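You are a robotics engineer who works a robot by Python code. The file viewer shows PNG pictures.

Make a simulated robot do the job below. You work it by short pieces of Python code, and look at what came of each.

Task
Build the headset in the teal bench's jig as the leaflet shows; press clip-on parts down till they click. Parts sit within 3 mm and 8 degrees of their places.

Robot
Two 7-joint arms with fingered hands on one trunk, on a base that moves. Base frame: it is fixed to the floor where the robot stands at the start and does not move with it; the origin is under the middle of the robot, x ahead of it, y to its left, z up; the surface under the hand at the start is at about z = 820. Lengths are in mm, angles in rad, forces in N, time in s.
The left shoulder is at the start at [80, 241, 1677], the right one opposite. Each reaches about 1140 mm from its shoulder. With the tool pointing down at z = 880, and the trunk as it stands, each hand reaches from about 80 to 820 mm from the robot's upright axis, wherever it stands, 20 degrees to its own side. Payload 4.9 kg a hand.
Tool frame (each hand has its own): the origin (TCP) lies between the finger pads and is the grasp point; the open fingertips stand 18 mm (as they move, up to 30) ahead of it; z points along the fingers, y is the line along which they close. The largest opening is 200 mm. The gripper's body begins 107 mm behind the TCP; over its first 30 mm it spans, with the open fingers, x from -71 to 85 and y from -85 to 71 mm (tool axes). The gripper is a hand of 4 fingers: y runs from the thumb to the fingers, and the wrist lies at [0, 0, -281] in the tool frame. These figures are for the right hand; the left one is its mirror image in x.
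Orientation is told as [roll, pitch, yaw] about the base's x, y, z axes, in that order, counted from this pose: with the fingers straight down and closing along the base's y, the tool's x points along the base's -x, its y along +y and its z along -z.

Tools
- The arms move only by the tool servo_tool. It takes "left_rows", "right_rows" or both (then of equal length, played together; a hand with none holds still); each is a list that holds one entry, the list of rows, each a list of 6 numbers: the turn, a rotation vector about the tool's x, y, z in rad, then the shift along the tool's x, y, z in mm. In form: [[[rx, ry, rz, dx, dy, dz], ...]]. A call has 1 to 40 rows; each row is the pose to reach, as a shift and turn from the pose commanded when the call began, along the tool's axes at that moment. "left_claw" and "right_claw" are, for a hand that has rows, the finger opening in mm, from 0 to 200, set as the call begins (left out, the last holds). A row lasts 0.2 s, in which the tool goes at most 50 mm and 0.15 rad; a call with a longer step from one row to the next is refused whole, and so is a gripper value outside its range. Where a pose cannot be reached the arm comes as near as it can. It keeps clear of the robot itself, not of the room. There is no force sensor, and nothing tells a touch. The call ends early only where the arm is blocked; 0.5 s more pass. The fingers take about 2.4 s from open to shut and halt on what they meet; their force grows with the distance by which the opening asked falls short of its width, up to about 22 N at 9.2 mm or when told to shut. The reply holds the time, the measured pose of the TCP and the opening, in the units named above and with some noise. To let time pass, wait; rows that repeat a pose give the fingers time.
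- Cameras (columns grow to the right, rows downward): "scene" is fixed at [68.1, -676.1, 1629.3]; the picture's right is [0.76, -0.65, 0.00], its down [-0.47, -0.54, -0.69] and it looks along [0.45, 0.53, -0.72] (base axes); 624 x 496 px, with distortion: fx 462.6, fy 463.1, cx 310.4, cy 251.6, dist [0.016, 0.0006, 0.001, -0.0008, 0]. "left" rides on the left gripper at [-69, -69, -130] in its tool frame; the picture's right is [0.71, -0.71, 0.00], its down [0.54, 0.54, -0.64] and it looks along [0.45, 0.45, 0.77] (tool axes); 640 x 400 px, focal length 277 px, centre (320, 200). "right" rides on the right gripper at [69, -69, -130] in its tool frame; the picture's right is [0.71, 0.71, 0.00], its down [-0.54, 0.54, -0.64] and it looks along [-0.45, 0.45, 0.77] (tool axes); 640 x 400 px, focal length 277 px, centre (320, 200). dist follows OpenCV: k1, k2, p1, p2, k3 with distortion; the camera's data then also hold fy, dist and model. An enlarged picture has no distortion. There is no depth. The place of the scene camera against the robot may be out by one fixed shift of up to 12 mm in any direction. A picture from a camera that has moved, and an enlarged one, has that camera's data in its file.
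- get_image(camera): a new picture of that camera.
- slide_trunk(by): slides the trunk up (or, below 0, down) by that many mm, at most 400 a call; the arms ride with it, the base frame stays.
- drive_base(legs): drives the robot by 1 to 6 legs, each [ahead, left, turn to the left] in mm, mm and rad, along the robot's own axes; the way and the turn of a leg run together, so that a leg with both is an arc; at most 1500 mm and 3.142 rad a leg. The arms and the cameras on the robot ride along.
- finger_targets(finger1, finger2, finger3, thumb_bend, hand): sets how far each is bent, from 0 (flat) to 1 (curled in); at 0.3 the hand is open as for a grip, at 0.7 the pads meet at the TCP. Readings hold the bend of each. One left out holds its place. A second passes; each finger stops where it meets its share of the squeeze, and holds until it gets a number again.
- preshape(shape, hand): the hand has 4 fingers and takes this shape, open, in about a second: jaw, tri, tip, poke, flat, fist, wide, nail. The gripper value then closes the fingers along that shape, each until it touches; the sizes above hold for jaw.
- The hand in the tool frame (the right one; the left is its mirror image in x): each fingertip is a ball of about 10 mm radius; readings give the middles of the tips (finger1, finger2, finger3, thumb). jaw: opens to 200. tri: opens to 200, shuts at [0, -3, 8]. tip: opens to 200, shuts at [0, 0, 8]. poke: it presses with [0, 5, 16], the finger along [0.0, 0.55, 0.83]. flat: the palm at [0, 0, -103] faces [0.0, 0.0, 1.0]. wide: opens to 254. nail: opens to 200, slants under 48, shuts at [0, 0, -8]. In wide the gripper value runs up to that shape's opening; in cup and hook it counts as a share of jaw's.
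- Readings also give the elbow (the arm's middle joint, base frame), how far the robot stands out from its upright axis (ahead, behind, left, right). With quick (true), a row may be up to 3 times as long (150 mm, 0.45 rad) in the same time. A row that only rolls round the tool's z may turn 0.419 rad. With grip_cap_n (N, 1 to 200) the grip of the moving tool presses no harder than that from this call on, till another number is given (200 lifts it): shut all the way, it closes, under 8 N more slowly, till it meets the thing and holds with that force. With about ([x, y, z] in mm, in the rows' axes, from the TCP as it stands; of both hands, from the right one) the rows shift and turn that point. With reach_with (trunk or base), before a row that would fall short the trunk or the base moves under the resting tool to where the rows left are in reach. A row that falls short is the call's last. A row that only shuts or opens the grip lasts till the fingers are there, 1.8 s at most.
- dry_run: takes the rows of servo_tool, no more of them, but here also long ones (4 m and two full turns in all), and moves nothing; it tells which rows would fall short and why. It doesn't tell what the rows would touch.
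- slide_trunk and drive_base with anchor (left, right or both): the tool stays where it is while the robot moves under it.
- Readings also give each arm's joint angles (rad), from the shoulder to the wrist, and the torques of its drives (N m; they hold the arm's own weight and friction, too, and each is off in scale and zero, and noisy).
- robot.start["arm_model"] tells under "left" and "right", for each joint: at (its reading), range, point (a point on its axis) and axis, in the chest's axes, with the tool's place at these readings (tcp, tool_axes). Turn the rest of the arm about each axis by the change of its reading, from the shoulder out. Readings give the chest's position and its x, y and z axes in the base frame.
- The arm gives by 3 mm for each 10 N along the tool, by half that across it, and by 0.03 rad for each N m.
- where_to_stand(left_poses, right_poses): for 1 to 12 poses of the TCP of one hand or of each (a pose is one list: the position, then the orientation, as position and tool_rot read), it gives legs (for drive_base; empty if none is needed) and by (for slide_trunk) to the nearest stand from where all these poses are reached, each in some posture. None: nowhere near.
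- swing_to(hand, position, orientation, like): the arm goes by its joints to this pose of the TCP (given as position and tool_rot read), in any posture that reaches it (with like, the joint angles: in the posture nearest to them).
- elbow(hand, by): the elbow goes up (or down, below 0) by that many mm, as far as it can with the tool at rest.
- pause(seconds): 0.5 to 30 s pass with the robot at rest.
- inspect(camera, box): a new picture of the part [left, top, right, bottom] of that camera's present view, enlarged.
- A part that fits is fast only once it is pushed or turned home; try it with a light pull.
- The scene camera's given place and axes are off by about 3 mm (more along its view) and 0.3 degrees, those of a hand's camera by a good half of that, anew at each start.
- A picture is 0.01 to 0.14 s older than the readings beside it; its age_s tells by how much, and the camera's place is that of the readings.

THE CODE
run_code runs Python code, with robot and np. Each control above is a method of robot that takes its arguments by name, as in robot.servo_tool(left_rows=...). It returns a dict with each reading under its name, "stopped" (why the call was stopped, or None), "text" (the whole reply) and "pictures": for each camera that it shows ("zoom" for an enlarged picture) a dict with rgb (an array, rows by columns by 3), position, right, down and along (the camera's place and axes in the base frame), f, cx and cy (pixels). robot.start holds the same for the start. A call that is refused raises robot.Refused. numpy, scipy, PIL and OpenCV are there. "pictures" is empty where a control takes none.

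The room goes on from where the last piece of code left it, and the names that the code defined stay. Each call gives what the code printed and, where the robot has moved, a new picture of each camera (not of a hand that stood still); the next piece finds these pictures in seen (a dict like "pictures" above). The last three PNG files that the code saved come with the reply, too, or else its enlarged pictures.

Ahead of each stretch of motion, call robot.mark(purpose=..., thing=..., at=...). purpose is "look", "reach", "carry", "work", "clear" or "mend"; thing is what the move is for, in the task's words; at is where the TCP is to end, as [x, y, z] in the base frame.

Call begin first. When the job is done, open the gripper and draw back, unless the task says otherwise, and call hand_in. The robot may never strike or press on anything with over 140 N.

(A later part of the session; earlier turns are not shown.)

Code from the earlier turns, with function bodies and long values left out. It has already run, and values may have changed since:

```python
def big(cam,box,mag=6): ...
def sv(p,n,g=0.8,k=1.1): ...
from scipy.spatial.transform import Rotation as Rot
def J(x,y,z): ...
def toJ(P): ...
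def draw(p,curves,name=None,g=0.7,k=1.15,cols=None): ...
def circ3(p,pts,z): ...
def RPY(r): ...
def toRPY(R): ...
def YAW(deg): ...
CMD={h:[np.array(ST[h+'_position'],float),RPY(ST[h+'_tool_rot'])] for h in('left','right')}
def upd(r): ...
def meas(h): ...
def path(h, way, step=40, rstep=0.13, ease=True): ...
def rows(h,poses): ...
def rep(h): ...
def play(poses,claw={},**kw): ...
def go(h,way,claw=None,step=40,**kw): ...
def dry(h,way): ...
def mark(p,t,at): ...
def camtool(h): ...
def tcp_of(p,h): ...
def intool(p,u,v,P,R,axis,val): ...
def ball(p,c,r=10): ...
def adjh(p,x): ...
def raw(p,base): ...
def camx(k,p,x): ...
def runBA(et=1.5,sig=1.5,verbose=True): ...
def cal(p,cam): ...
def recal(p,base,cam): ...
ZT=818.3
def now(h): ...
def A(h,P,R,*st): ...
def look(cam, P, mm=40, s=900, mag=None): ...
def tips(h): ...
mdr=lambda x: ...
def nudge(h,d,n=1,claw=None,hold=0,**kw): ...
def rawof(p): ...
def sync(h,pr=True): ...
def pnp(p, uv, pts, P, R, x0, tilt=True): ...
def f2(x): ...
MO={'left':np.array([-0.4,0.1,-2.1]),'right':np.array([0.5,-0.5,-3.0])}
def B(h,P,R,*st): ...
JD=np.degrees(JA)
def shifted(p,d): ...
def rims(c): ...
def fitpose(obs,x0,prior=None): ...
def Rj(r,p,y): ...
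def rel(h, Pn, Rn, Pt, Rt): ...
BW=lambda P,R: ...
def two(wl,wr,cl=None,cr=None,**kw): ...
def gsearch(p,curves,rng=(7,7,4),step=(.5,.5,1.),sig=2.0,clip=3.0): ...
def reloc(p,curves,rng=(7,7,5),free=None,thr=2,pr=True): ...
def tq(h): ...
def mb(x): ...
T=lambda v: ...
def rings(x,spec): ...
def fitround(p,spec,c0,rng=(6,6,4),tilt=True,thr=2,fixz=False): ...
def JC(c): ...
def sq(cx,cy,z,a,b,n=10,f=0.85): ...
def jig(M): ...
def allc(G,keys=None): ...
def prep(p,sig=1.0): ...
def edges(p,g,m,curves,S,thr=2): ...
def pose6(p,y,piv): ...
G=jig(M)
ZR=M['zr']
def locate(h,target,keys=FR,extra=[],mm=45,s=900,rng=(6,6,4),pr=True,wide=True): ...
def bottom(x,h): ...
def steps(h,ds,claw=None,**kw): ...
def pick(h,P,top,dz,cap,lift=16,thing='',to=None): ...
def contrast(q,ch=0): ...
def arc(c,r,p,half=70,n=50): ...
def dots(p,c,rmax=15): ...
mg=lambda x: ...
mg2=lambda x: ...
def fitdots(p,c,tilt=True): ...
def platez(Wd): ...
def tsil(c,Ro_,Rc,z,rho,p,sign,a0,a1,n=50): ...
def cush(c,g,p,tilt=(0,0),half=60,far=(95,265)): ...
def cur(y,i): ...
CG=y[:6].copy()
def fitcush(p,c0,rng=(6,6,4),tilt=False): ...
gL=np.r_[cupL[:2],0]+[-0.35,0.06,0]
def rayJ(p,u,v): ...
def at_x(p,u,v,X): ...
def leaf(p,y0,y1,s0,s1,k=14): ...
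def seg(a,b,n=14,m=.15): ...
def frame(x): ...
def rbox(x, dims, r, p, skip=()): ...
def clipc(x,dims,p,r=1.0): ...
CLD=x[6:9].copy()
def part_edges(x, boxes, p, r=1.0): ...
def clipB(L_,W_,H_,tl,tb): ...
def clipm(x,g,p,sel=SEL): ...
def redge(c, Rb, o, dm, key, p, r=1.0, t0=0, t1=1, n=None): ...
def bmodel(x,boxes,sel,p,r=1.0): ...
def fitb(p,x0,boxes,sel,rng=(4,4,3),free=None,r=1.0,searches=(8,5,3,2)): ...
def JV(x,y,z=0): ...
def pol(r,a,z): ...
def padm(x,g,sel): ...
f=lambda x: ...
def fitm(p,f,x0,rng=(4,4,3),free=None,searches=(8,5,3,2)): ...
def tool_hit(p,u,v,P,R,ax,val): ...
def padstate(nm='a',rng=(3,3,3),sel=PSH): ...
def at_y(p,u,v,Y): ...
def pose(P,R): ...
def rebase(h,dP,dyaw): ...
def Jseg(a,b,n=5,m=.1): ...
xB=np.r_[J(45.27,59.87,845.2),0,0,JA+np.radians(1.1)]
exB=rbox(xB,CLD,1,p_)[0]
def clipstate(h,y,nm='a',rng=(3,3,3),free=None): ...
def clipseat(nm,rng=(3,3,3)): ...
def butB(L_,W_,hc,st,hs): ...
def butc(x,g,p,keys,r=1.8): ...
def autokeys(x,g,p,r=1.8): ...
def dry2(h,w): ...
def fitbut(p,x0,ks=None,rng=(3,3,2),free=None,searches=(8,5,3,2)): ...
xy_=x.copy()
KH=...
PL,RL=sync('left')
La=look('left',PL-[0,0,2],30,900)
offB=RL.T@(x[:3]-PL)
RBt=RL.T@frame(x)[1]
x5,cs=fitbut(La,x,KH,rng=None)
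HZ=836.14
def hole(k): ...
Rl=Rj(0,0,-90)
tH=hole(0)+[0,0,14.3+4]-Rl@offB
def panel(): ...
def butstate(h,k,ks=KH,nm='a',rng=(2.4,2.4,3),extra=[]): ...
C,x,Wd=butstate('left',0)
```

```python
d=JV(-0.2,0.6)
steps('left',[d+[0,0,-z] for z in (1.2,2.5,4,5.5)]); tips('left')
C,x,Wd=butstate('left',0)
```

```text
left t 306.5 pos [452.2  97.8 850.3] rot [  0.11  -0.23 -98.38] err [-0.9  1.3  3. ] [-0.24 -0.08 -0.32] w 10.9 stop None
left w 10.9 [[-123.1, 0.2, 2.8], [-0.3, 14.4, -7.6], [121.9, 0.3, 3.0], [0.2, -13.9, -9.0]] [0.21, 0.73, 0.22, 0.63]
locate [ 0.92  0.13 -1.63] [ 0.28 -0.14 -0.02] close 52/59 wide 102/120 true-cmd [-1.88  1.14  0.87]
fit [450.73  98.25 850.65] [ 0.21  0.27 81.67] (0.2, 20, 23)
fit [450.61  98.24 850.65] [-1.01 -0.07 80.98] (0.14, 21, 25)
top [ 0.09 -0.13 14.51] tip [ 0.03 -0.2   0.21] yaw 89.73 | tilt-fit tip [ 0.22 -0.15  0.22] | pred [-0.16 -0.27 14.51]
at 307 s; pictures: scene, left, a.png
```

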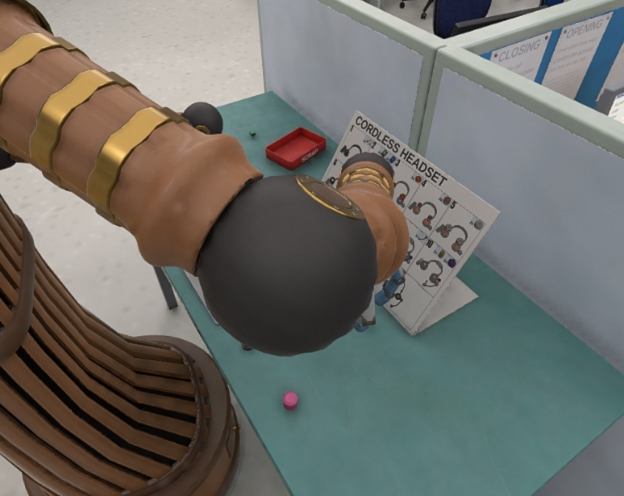

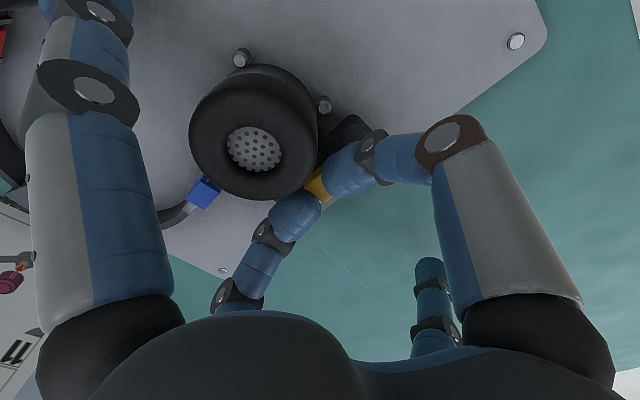

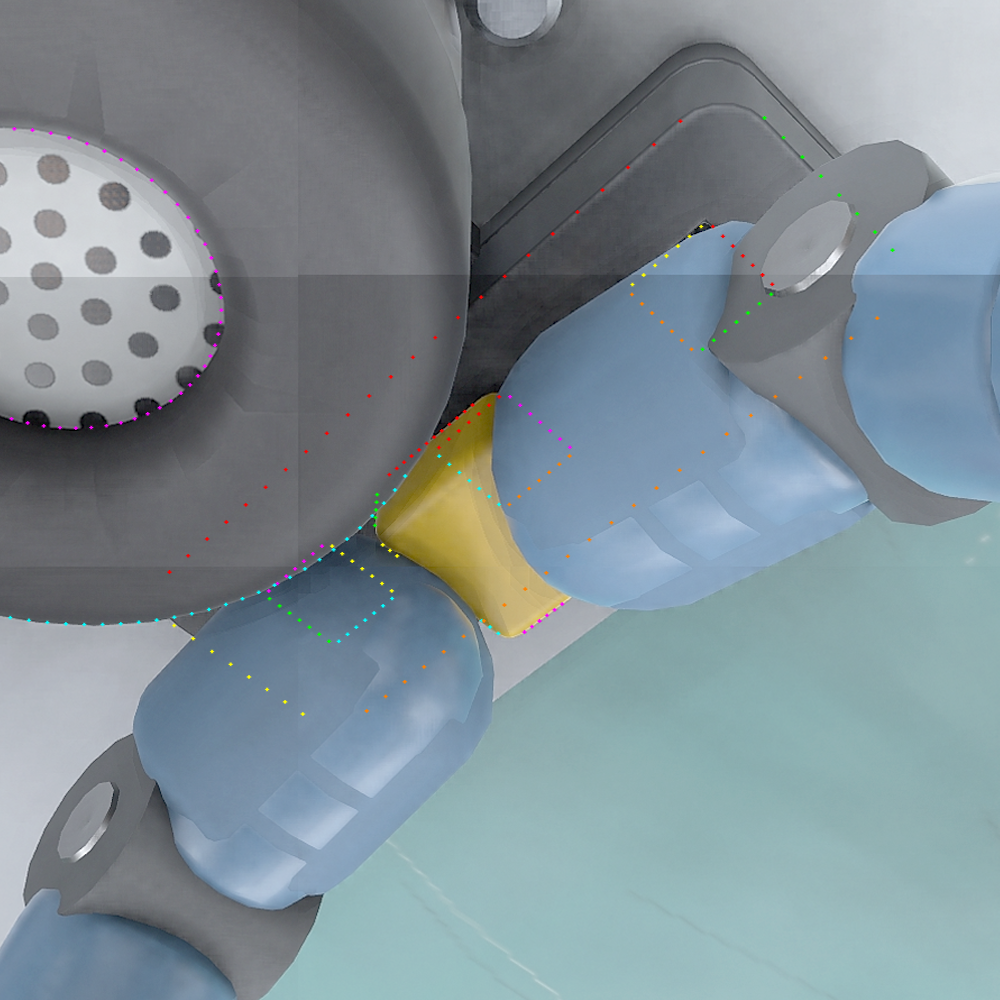

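```python
mark('work','yellow button',J(-15,106.4,843))
steps('left',[[0,0,1.5],JV(0.35,0.3,1.5),JV(0.65,0.55,1.5),JV(0.65,0.55,1.2)]); tips('left')
C,x,Wd=butstate('left',0)
```

```text
left t 307.4 pos [451.9  99.6 850.9] rot [  0.    -0.11 -98.32] err [-1.9  2.7  2.4] [-0.11  0.02 -0.26] w 10.3 stop None
left w 10.3 [[-123.1, 0.2, 2.8], [-0.3, 14.4, -7.6], [121.9, 0.3, 3.0], [-0.1, -13.7, -8.4]] [0.21, 0.73, 0.22, 0.63]
locate [-0.86 -1.43 -0.99] [ 0.27 -0.21  0.43] close 49/55 wide 99/123 true-cmd [-3.    0.65 -1.42]
fit [450.03  98.02 849.57] [ 0.24  0.21 81.57] (0.25, 21, 23)
fit [449.88  98.16 849.57] [-1.9   1.55 81.16] (0.24, 20, 23)
top [-0.58 -0.46 13.43] tip [-0.64 -0.51 -0.87] yaw 89.63 | tilt-fit tip [-0.28 -0.74 -0.86] | pred [-0.56 -0.37 13.43]
at 307 s; pictures: scene, a.png
```

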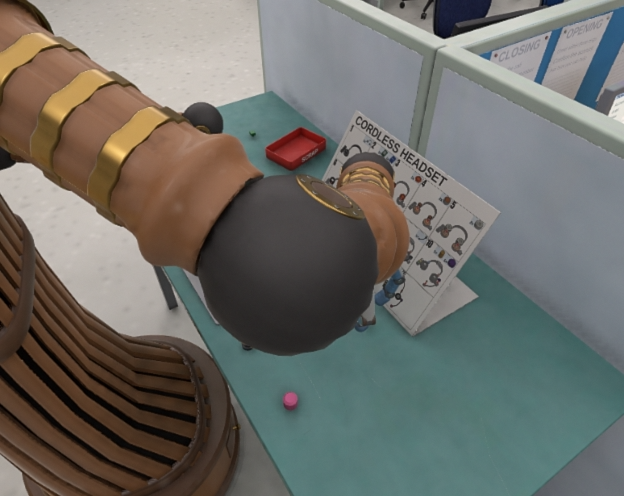

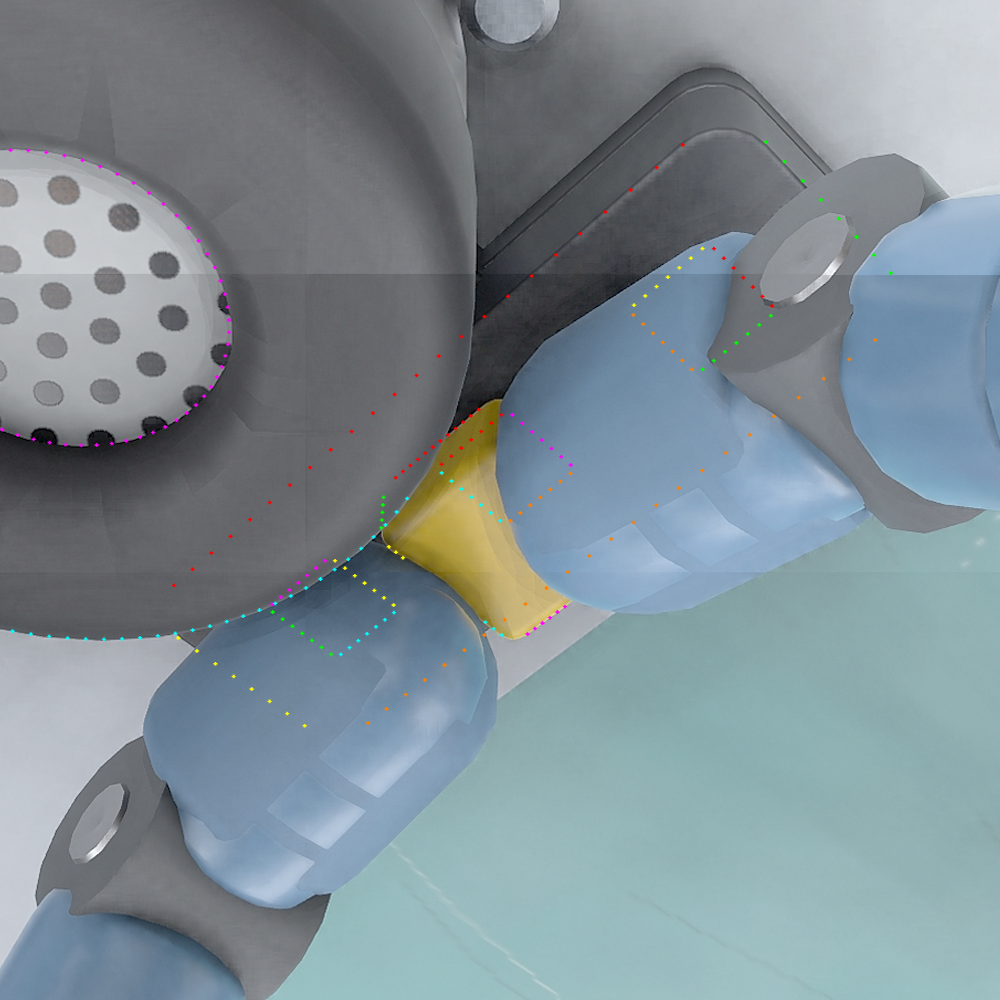

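```python
steps('left',[JV(0.1,0.1,-1.2),JV(0.2,0.15,-2.5)]); tips('left')
KH2=[(0,(1,-1,-1),0.55,0.95,6),(0,(0,-1,1),0.0,0.12,3),(0,(0,-1,1),0.85,1,3),(0,(1,1,1),0.02,0.4,6)]
C,x,Wd=butstate('left',0,ks=KH2)
```

```text
left t 308.1 pos [452.6  99.5 847.9] rot [  0.    -0.11 -98.38] err [-1.4  2.5  1.9] [-0.11  0.02 -0.32] w 10.3 stop None
left w 10.3 [[-123.1, 0.2, 2.8], [-0.3, 14.4, -7.6], [121.9, 0.3, 3.0], [-0.1, -13.7, -8.4]] [0.21, 0.73, 0.22, 0.63]
locate [-1.26 -0.59 -3.32] [ 0.37 -0.17  0.41] close 47/49 wide 104/119 true-cmd [-2.95  0.54 -0.97]
fit [450.26  98.09 847.52] [ 0.26  0.16 81.37] (0.19, 15, 17)
fit [450.15  98.03 847.52] [-1.02 -0.34 81.32] (0.0, 16, 16)
top [-0.35 -0.36 11.38] tip [-0.42 -0.4  -2.92] yaw 89.42 | tilt-fit tip [-0.2  -0.35 -2.91] | pred [-0.29 -0.31 11.38]
at 308 s; pictures: scene, a.png
```

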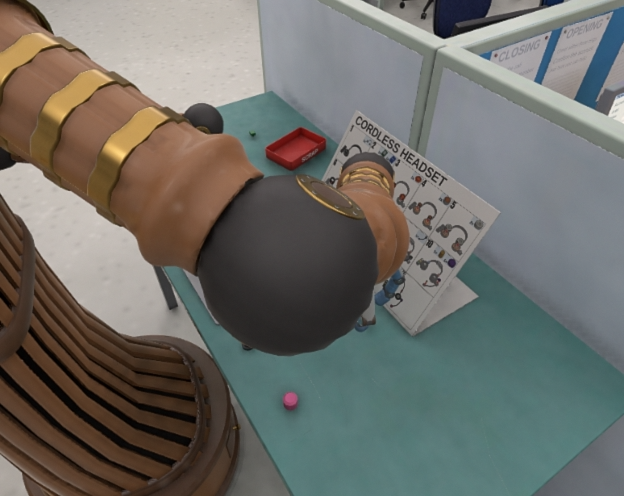

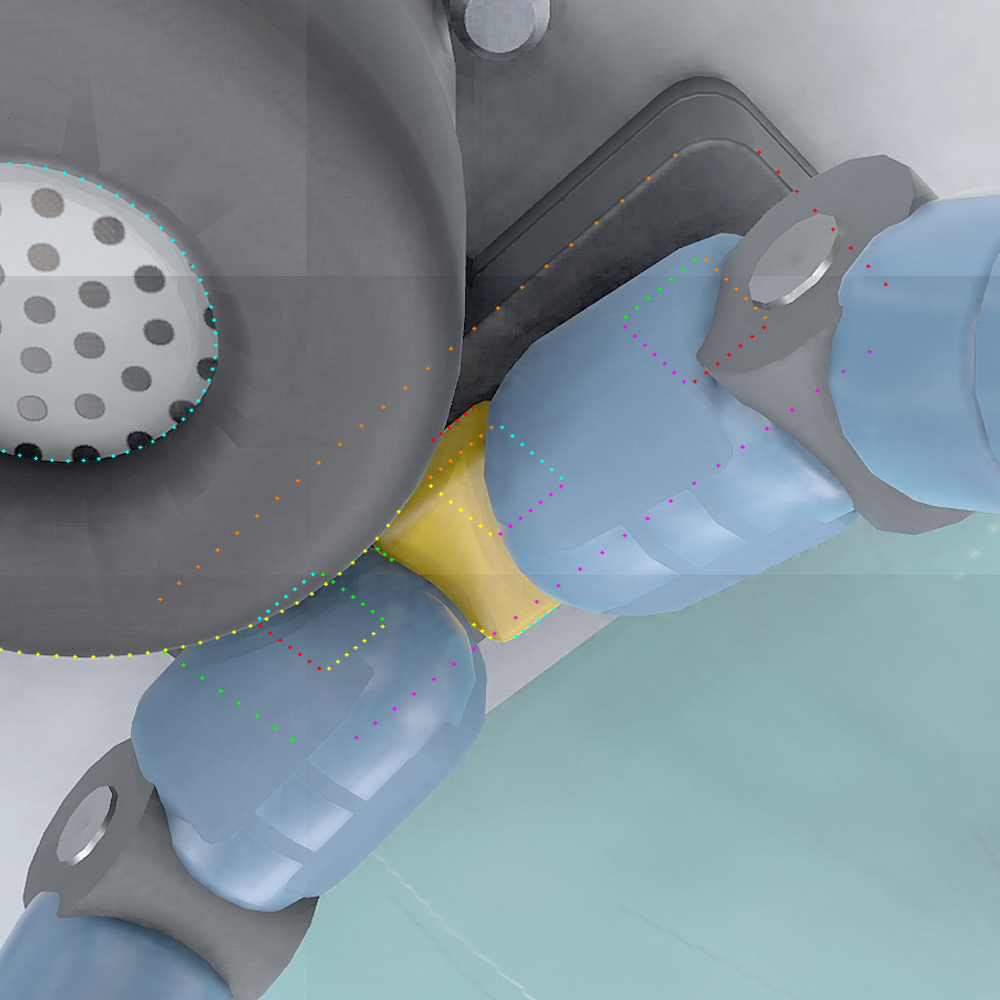

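```python
steps('left',[[0,0,-z] for z in (1.3,2.6,4,5.5,7,7)],claw=0,grip_cap_n=12); tips('left')
C,x,Wd=butstate('left',0,ks=KH2)
```

```text
left t 309.3 pos [451.9  98.3 845.1] rot [  0.11  -0.23 -98.38] err [-2.1  1.3  6.1] [-0.24 -0.08 -0.32] w 10.7 stop None
left w 10.7 [[-115.6, 0.0, 5.2], [-0.1, 14.5, -9.7], [116.7, -0.2, 6.0], [0.2, -14.0, -9.0]] [0.26, 0.73, 0.26, 0.63]
locate [ 0.26 -1.44 -1.71] [ 0.39 -0.68  0.24] close 46/49 wide 96/114 true-cmd [-2.69  0.24  3.9 ]
fit [451.18  97.99 845.39] [-0.33  0.11 82.49] (0.02, 12, 13)
fit [450.99  97.89 845.39] [-0.72 -1.16 82.16] (0.11, 13, 15)
top [ 0.57 -0.33  9.25] tip [ 0.65 -0.36 -5.05] yaw 90.55 | tilt-fit tip [ 0.58 -0.16 -5.05] | pred [-0.02 -0.58  9.25]
at 309 s; pictures: scene, a.png
```

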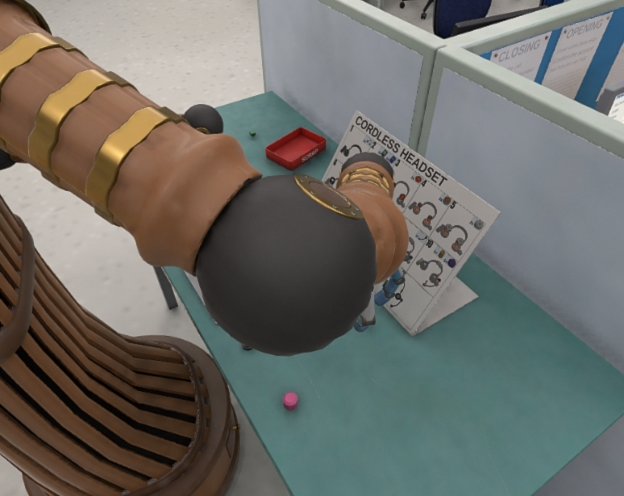

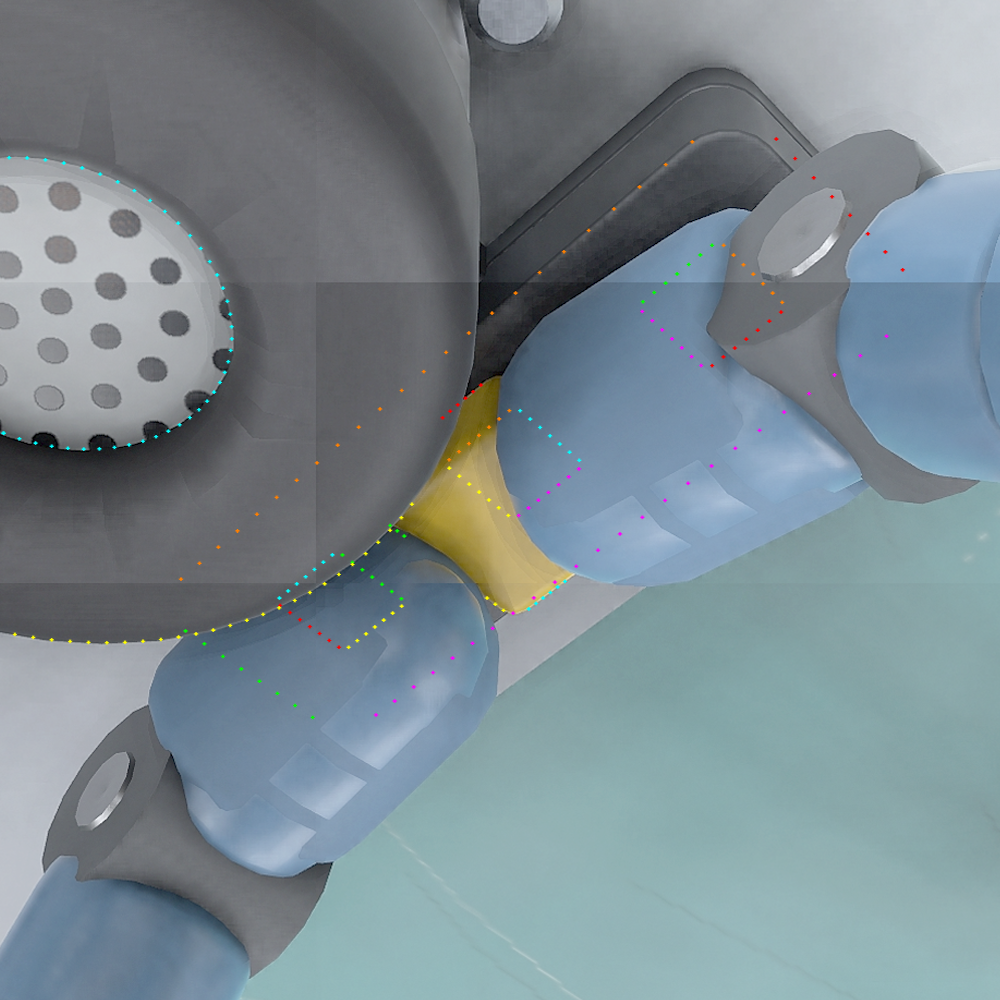

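```python
steps('left',[[0,0,z] for z in (3,5.3,7,8.8)]); tips('left')
C,x,Wd=butstate('left',0,ks=KH2,rng=(3,3,5)); sv(Wd,'b')
```

```text
left t 310.3 pos [452.8  99.  848.5] rot [  0.    -0.23 -98.38] err [-1.2  2.   0.7] [-0.23  0.03 -0.32] w 8.2 stop None
left w 8.2 [[-115.6, 0.0, 5.2], [-0.2, 15.1, -8.3], [116.7, -0.2, 6.0], [-0.2, -14.6, -8.0]] [0.26, 0.73, 0.26, 0.63]
locate [-2.06 -0.41 -2.52] [ 0.13 -0.13  0.8 ] close 47/48 wide 107/120 true-cmd [-3.51  0.23 -3.08]
fit [449.34  97.34 847.21] [ 0.16  0.43 81.56] (0.15, 13, 16)
fit [449.17  97.55 847.21] [-2.59  2.62 80.64] (0.06, 13, 17)
top [-1.17 -1.23 11.07] tip [-1.21 -1.34 -3.23] yaw 89.62 | tilt-fit tip [-0.74 -1.71 -3.2 ] | pred [-0.81 -0.7  11.07]
at 310 s; pictures: scene, a.png, b.png
```

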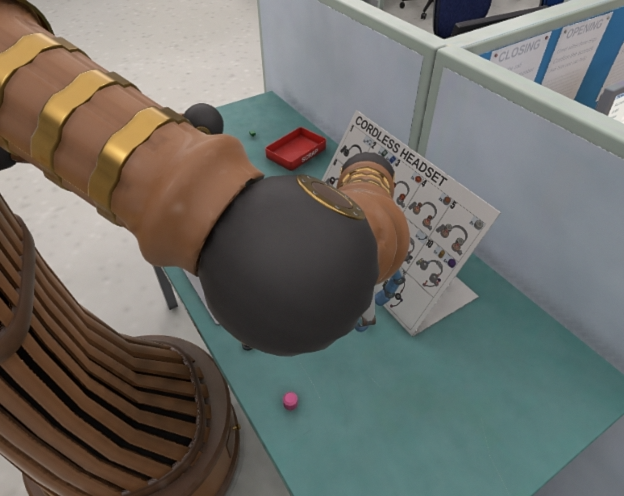

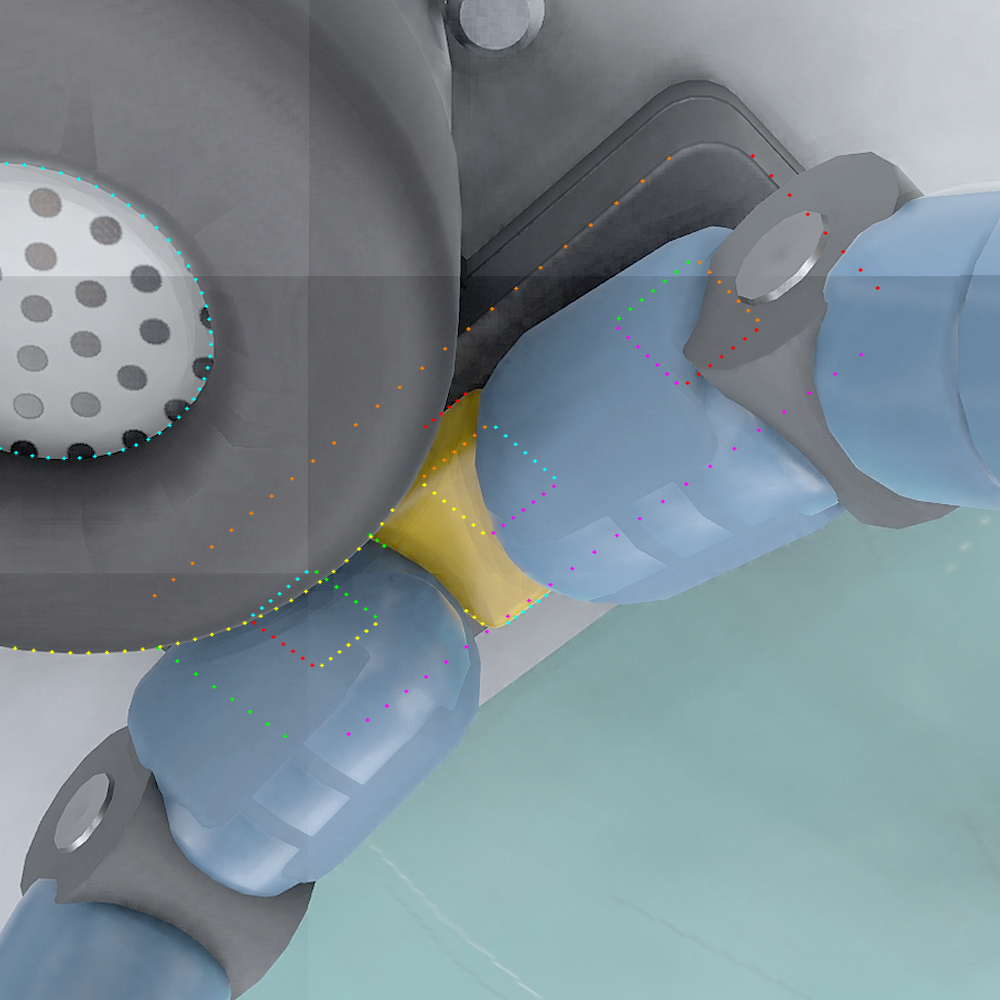

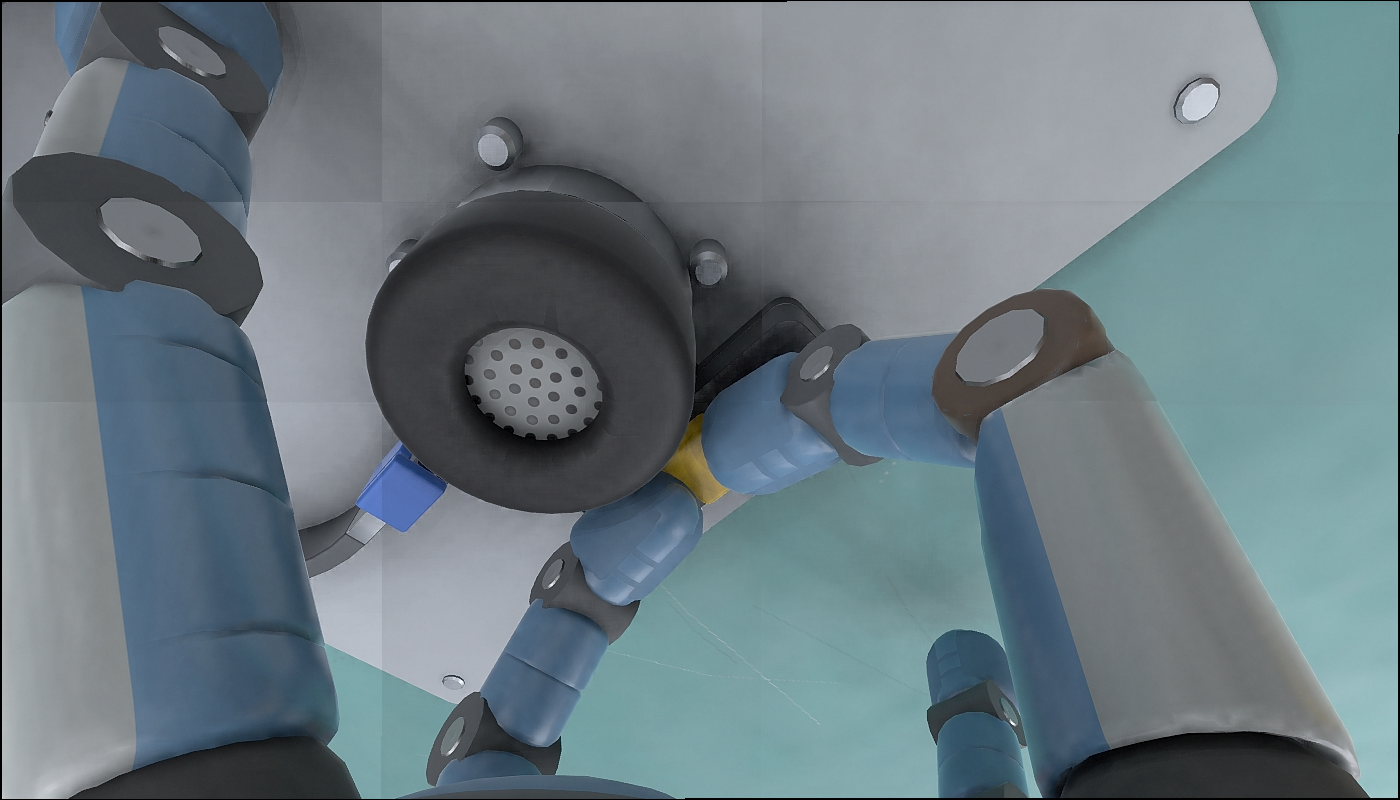

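```python
mark('clear','yellow button',[455,115,900])
steps('left',[[0,0,-1.8]])
steps('left',[[0,0,0.1],[0,0,0.3],[0,0,0.8],JV(0,3,9),JV(0,10,26),JV(0,20,48)],claw=34,grip_cap_n=5); tips('left')
GB=np.array([771.8,420.5,ZT+14.3])
mark('reach','green button',GB)
go('left',[B('left',[560,260,910],YAW(-101)),B('left',[740,405,890],YAW(-106)),B('left',[771.8,420.5,868],YAW(-106.4),20),B('left',[771.8,420.5,852],YAW(-106.4),10)]); tips('left')
PL,RL=sync('left')
La=look('left',GB-[0,0,3],40,1000)
x,cs=fitbut(La,np.r_[GB+[0,0,1.5],0,0,np.radians(73.6)],free=[0,1,2,5]); print(RL.T@(x[:3]-PL),x[:3]-PL, 'table in cmd',CMD['left'][0][2]+x[2]-PL[2]-14.3); draw(La,cs,'a'); xg_=x.copy()
```

```text
left t 310.8 pos [452.9  99.  848.1] rot [  0.    -0.11 -98.38] err [-1.1  2.   2.1] [-0.11  0.02 -0.32] w 8.2 stop None
left t 313.7 pos [455.2 117.8 894.4] rot [  0.    -0.23 -98.32] err [-1.6  0.9  0.4] [-0.23  0.03 -0.26] w 33.2 stop None
left w 33.2 [[-143.5, 0.2, -10.6], [0.3, 26.6, -6.9], [144.6, -0.1, -11.4], [0.6, -27.9, -7.0]] [0.0, 0.69, 0.0, 0.58]
left t 317.2 pos [772.3 421.5 852.5] rot [   0.29   -0.46 -106.28] err [-1.3  3.  -0.4] [-0.52 -0.15  0.12] w 33.2 stop None
left w 33.2 [[-143.9, 0.8, -12.1], [0.3, 26.6, -6.9], [144.6, -0.1, -11.4], [0.6, -27.9, -7.0]] [0.0, 0.69, 0.0, 0.58]
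left now [771.13 421.16 851.52] [   0.26   -0.33 -106.35] off [-2.47  2.66 -1.33] [-0.39 -0.16  0.06] 0
fit [772.03 420.86 832.41] [ 0.    0.   73.52] (0.18, 45, 58)
[ 0.077  0.855 19.114] [  0.895  -0.297 -19.11 ] table in cmd 819.4395491103531
at 317 s; pictures: scene, left, a.png
```

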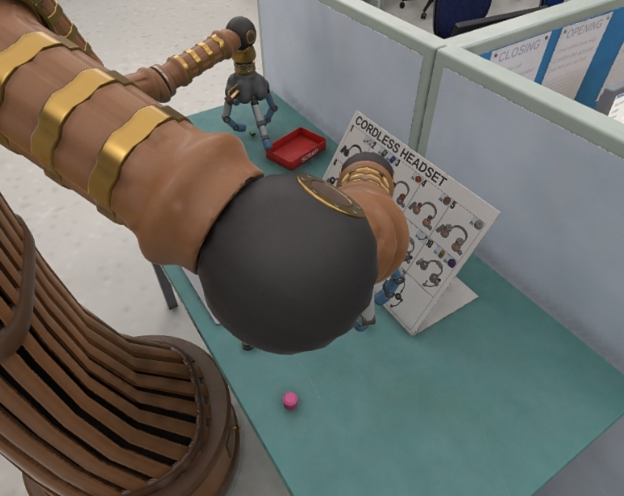

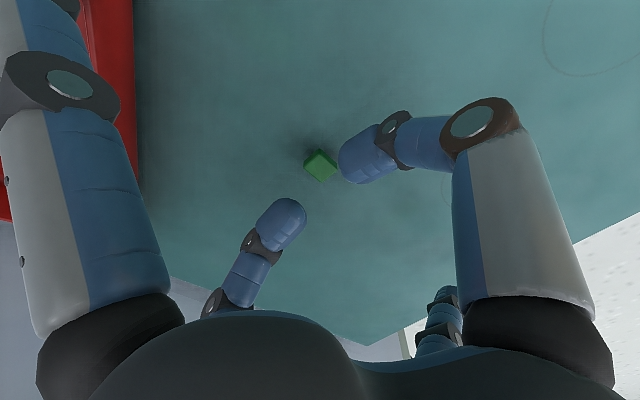

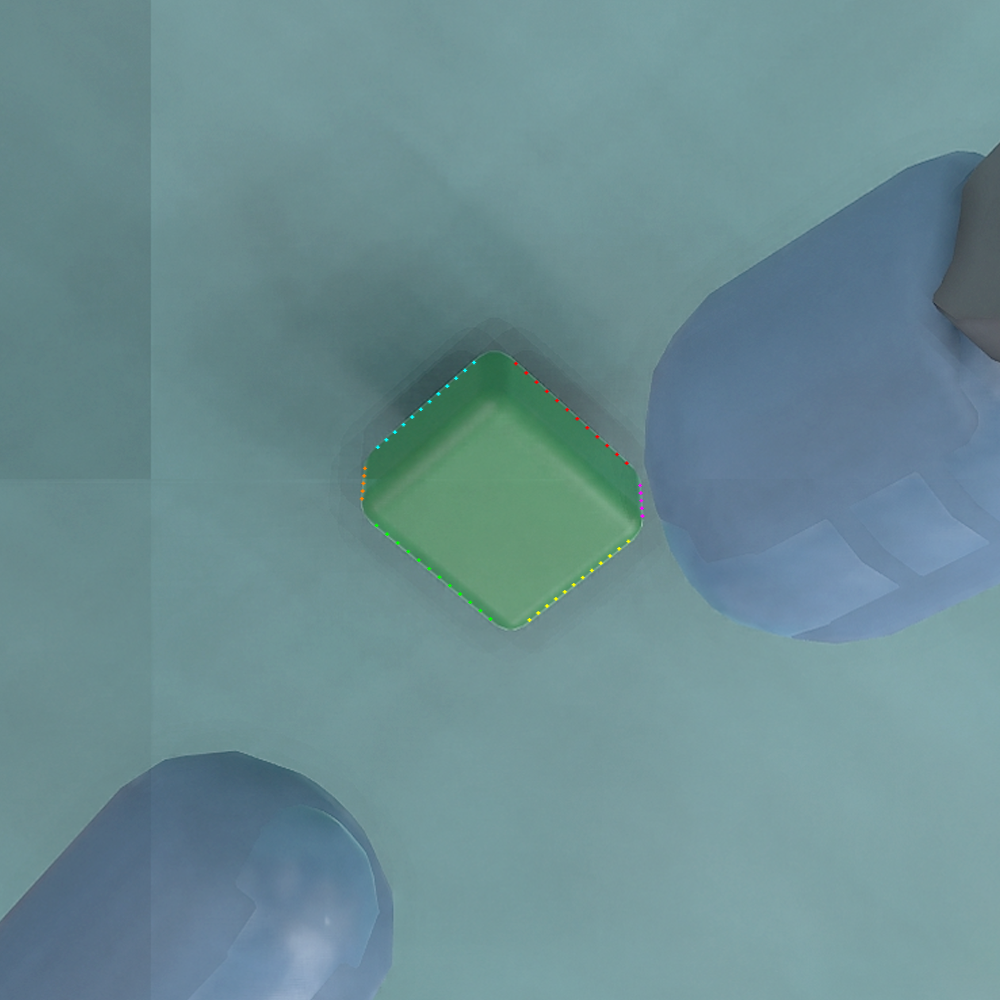

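```python
d=RL@np.array([-0.3,0.8,0]); d[2]=0; z0=CMD['left'][0][2]-832.75
steps('left',[d+[0,0,-z] for z in (6,12,17,z0)]); tips('left')
nudge('left',[0,0,0],claw=0,grip_cap_n=5); tips('left')
mark('carry','green button',J(-39,106.4,846))
steps('left',[[0,0,1.5],[0,0,4],[0,0,8],[0,0,14]]); tips('left')
PL,RL=sync('left')
La=look('left',PL-[0,0,2],30,900)
x,cs=fitbut(La,np.r_[PL+RL@[0.4,-0.3,-1.8],0,0,xg_[5]],KH,rng=(2,2,2),free=[0,1,2,5]); print(RL.T@(x[:3]-PL)); draw(La,cs,'a')
x5,cs=fitbut(La,x,KH,rng=None); print(RL.T@(x5[:3]-PL))
```

```text
left t 318.5 pos [774.  419.8 835.2] rot [   0.46   -2.46 -106.4 ] err [-0.3  1.8  2.5] [-2.49  0.26  0.01] w 33.2 stop None
left w 33.2 [[-152.0, -0.2, -19.4], [0.3, 26.6, -6.9], [144.6, -0.1, -11.4], [0.6, -27.9, -7.0]] [0.0, 0.69, 0.0, 0.58]
left t 320.2 pos [773.4 418.  837.7] rot [   0.57   -2.75 -106.46] err [-0.9  0.   5. ] [-2.8   0.23 -0.04] w 0.4 stop None
left w 0.4 [[-149.6, -0.1, -17.0], [-0.4, 8.1, -8.9], [141.2, -0.2, -7.9], [0.6, -8.4, -8.6]] [0.0, 0.76, 0.0, 0.65]
left t 321.5 pos [773.  418.8 848.7] rot [   0.52   -1.55 -106.57] err [-1.3  0.8  2. ] [-1.63 -0.06 -0.16] w 0.3 stop None
left w 0.3 [[-142.6, -0.1, -9.4], [-0.4, 8.1, -8.9], [125.2, -0.2, 2.9], [0.2, -8.9, -9.0]] [0.0, 0.75, 0.2, 0.65]
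left now [772.33 418.57 848.24] [   0.43   -1.6  -106.54] off [-1.96  0.58  1.49] [-1.66  0.04 -0.13] 0
fit [  9885.7    3429.37 -12593.12] [  0.     0.   163.49] (0.46, 6, 10)
[ 5854.26   7779.199 13341.677]
numpy/_core/fromnumeric.py:3860: RuntimeWarning: Mean of empty slice.
  return _methods._mean(a, axis=axis, dtype=dtype,
numpy/_core/_methods.py:144: RuntimeWarning: invalid value encountered in scalar divide
  ret = ret.dtype.type(ret / rcount)
fit [  9885.7    3429.37 -12593.12] [  0.     0.   163.49] (nan, 0, 0)
[ 5854.26   7779.199 13341.677]
at 321 s; pictures: scene, left, a.png
```

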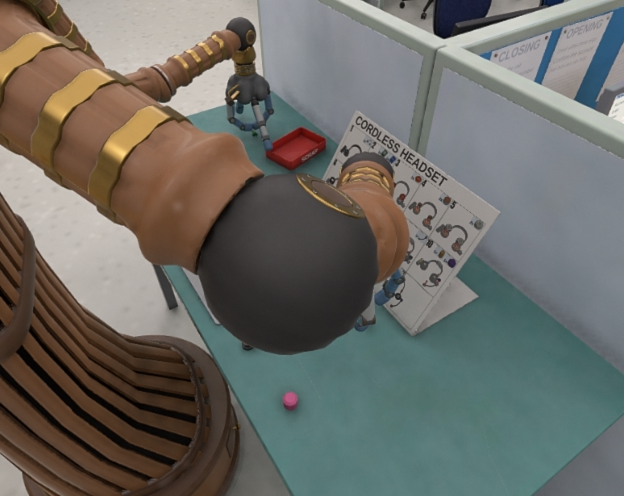

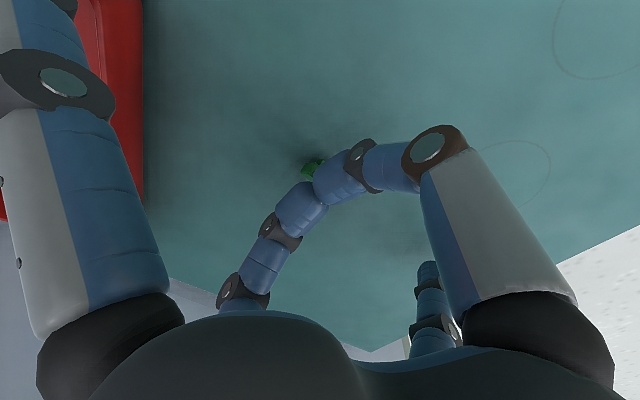

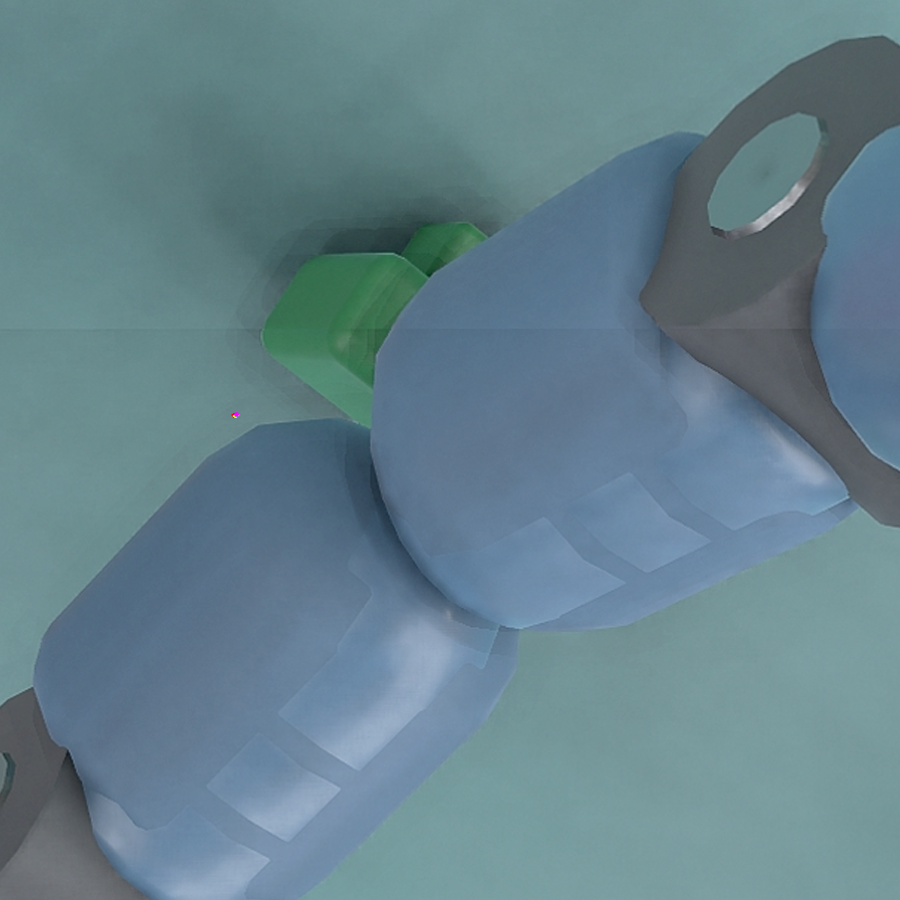

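```python
mark('mend','green button',[772,420,872])
steps('left',[[0,0,8],[0,0,18],[0,0,26],[0,0,26]],claw=46); tips('left')
PL,RL=sync('left')
La=look('left',GB-[0,0,6],30,1000); sv(La,'a',0.6)
Sa=look('scene',[790,360,ZT+15],130,1000); sv(Sa,'b',0.8)
Lw=cal(big('left',[0,0,640,400],2.2),'left'); sv(Lw,'c',0.7)
```

```text
left t 322.6 pos [772.1 420.6 872.6] rot [   0.34   -0.17 -106.46] err [-2.2  2.6 -0.1] [-0.26 -0.28 -0.06] w 47.4 stop None
left w 47.4 [[-145.7, 0.6, -13.1], [0.5, 33.4, -8.4], [145.1, 0.4, -13.3], [-0.3, -31.7, -8.2]] [0.0, 0.66, 0.0, 0.56]
left now [772.6  419.72 872.72] [   0.42   -0.16 -106.48] off [-1.68  1.73 -0.03] [-0.27 -0.36 -0.08] 0
at 323 s; pictures: scene, left, a.png, b.png, c.png
```

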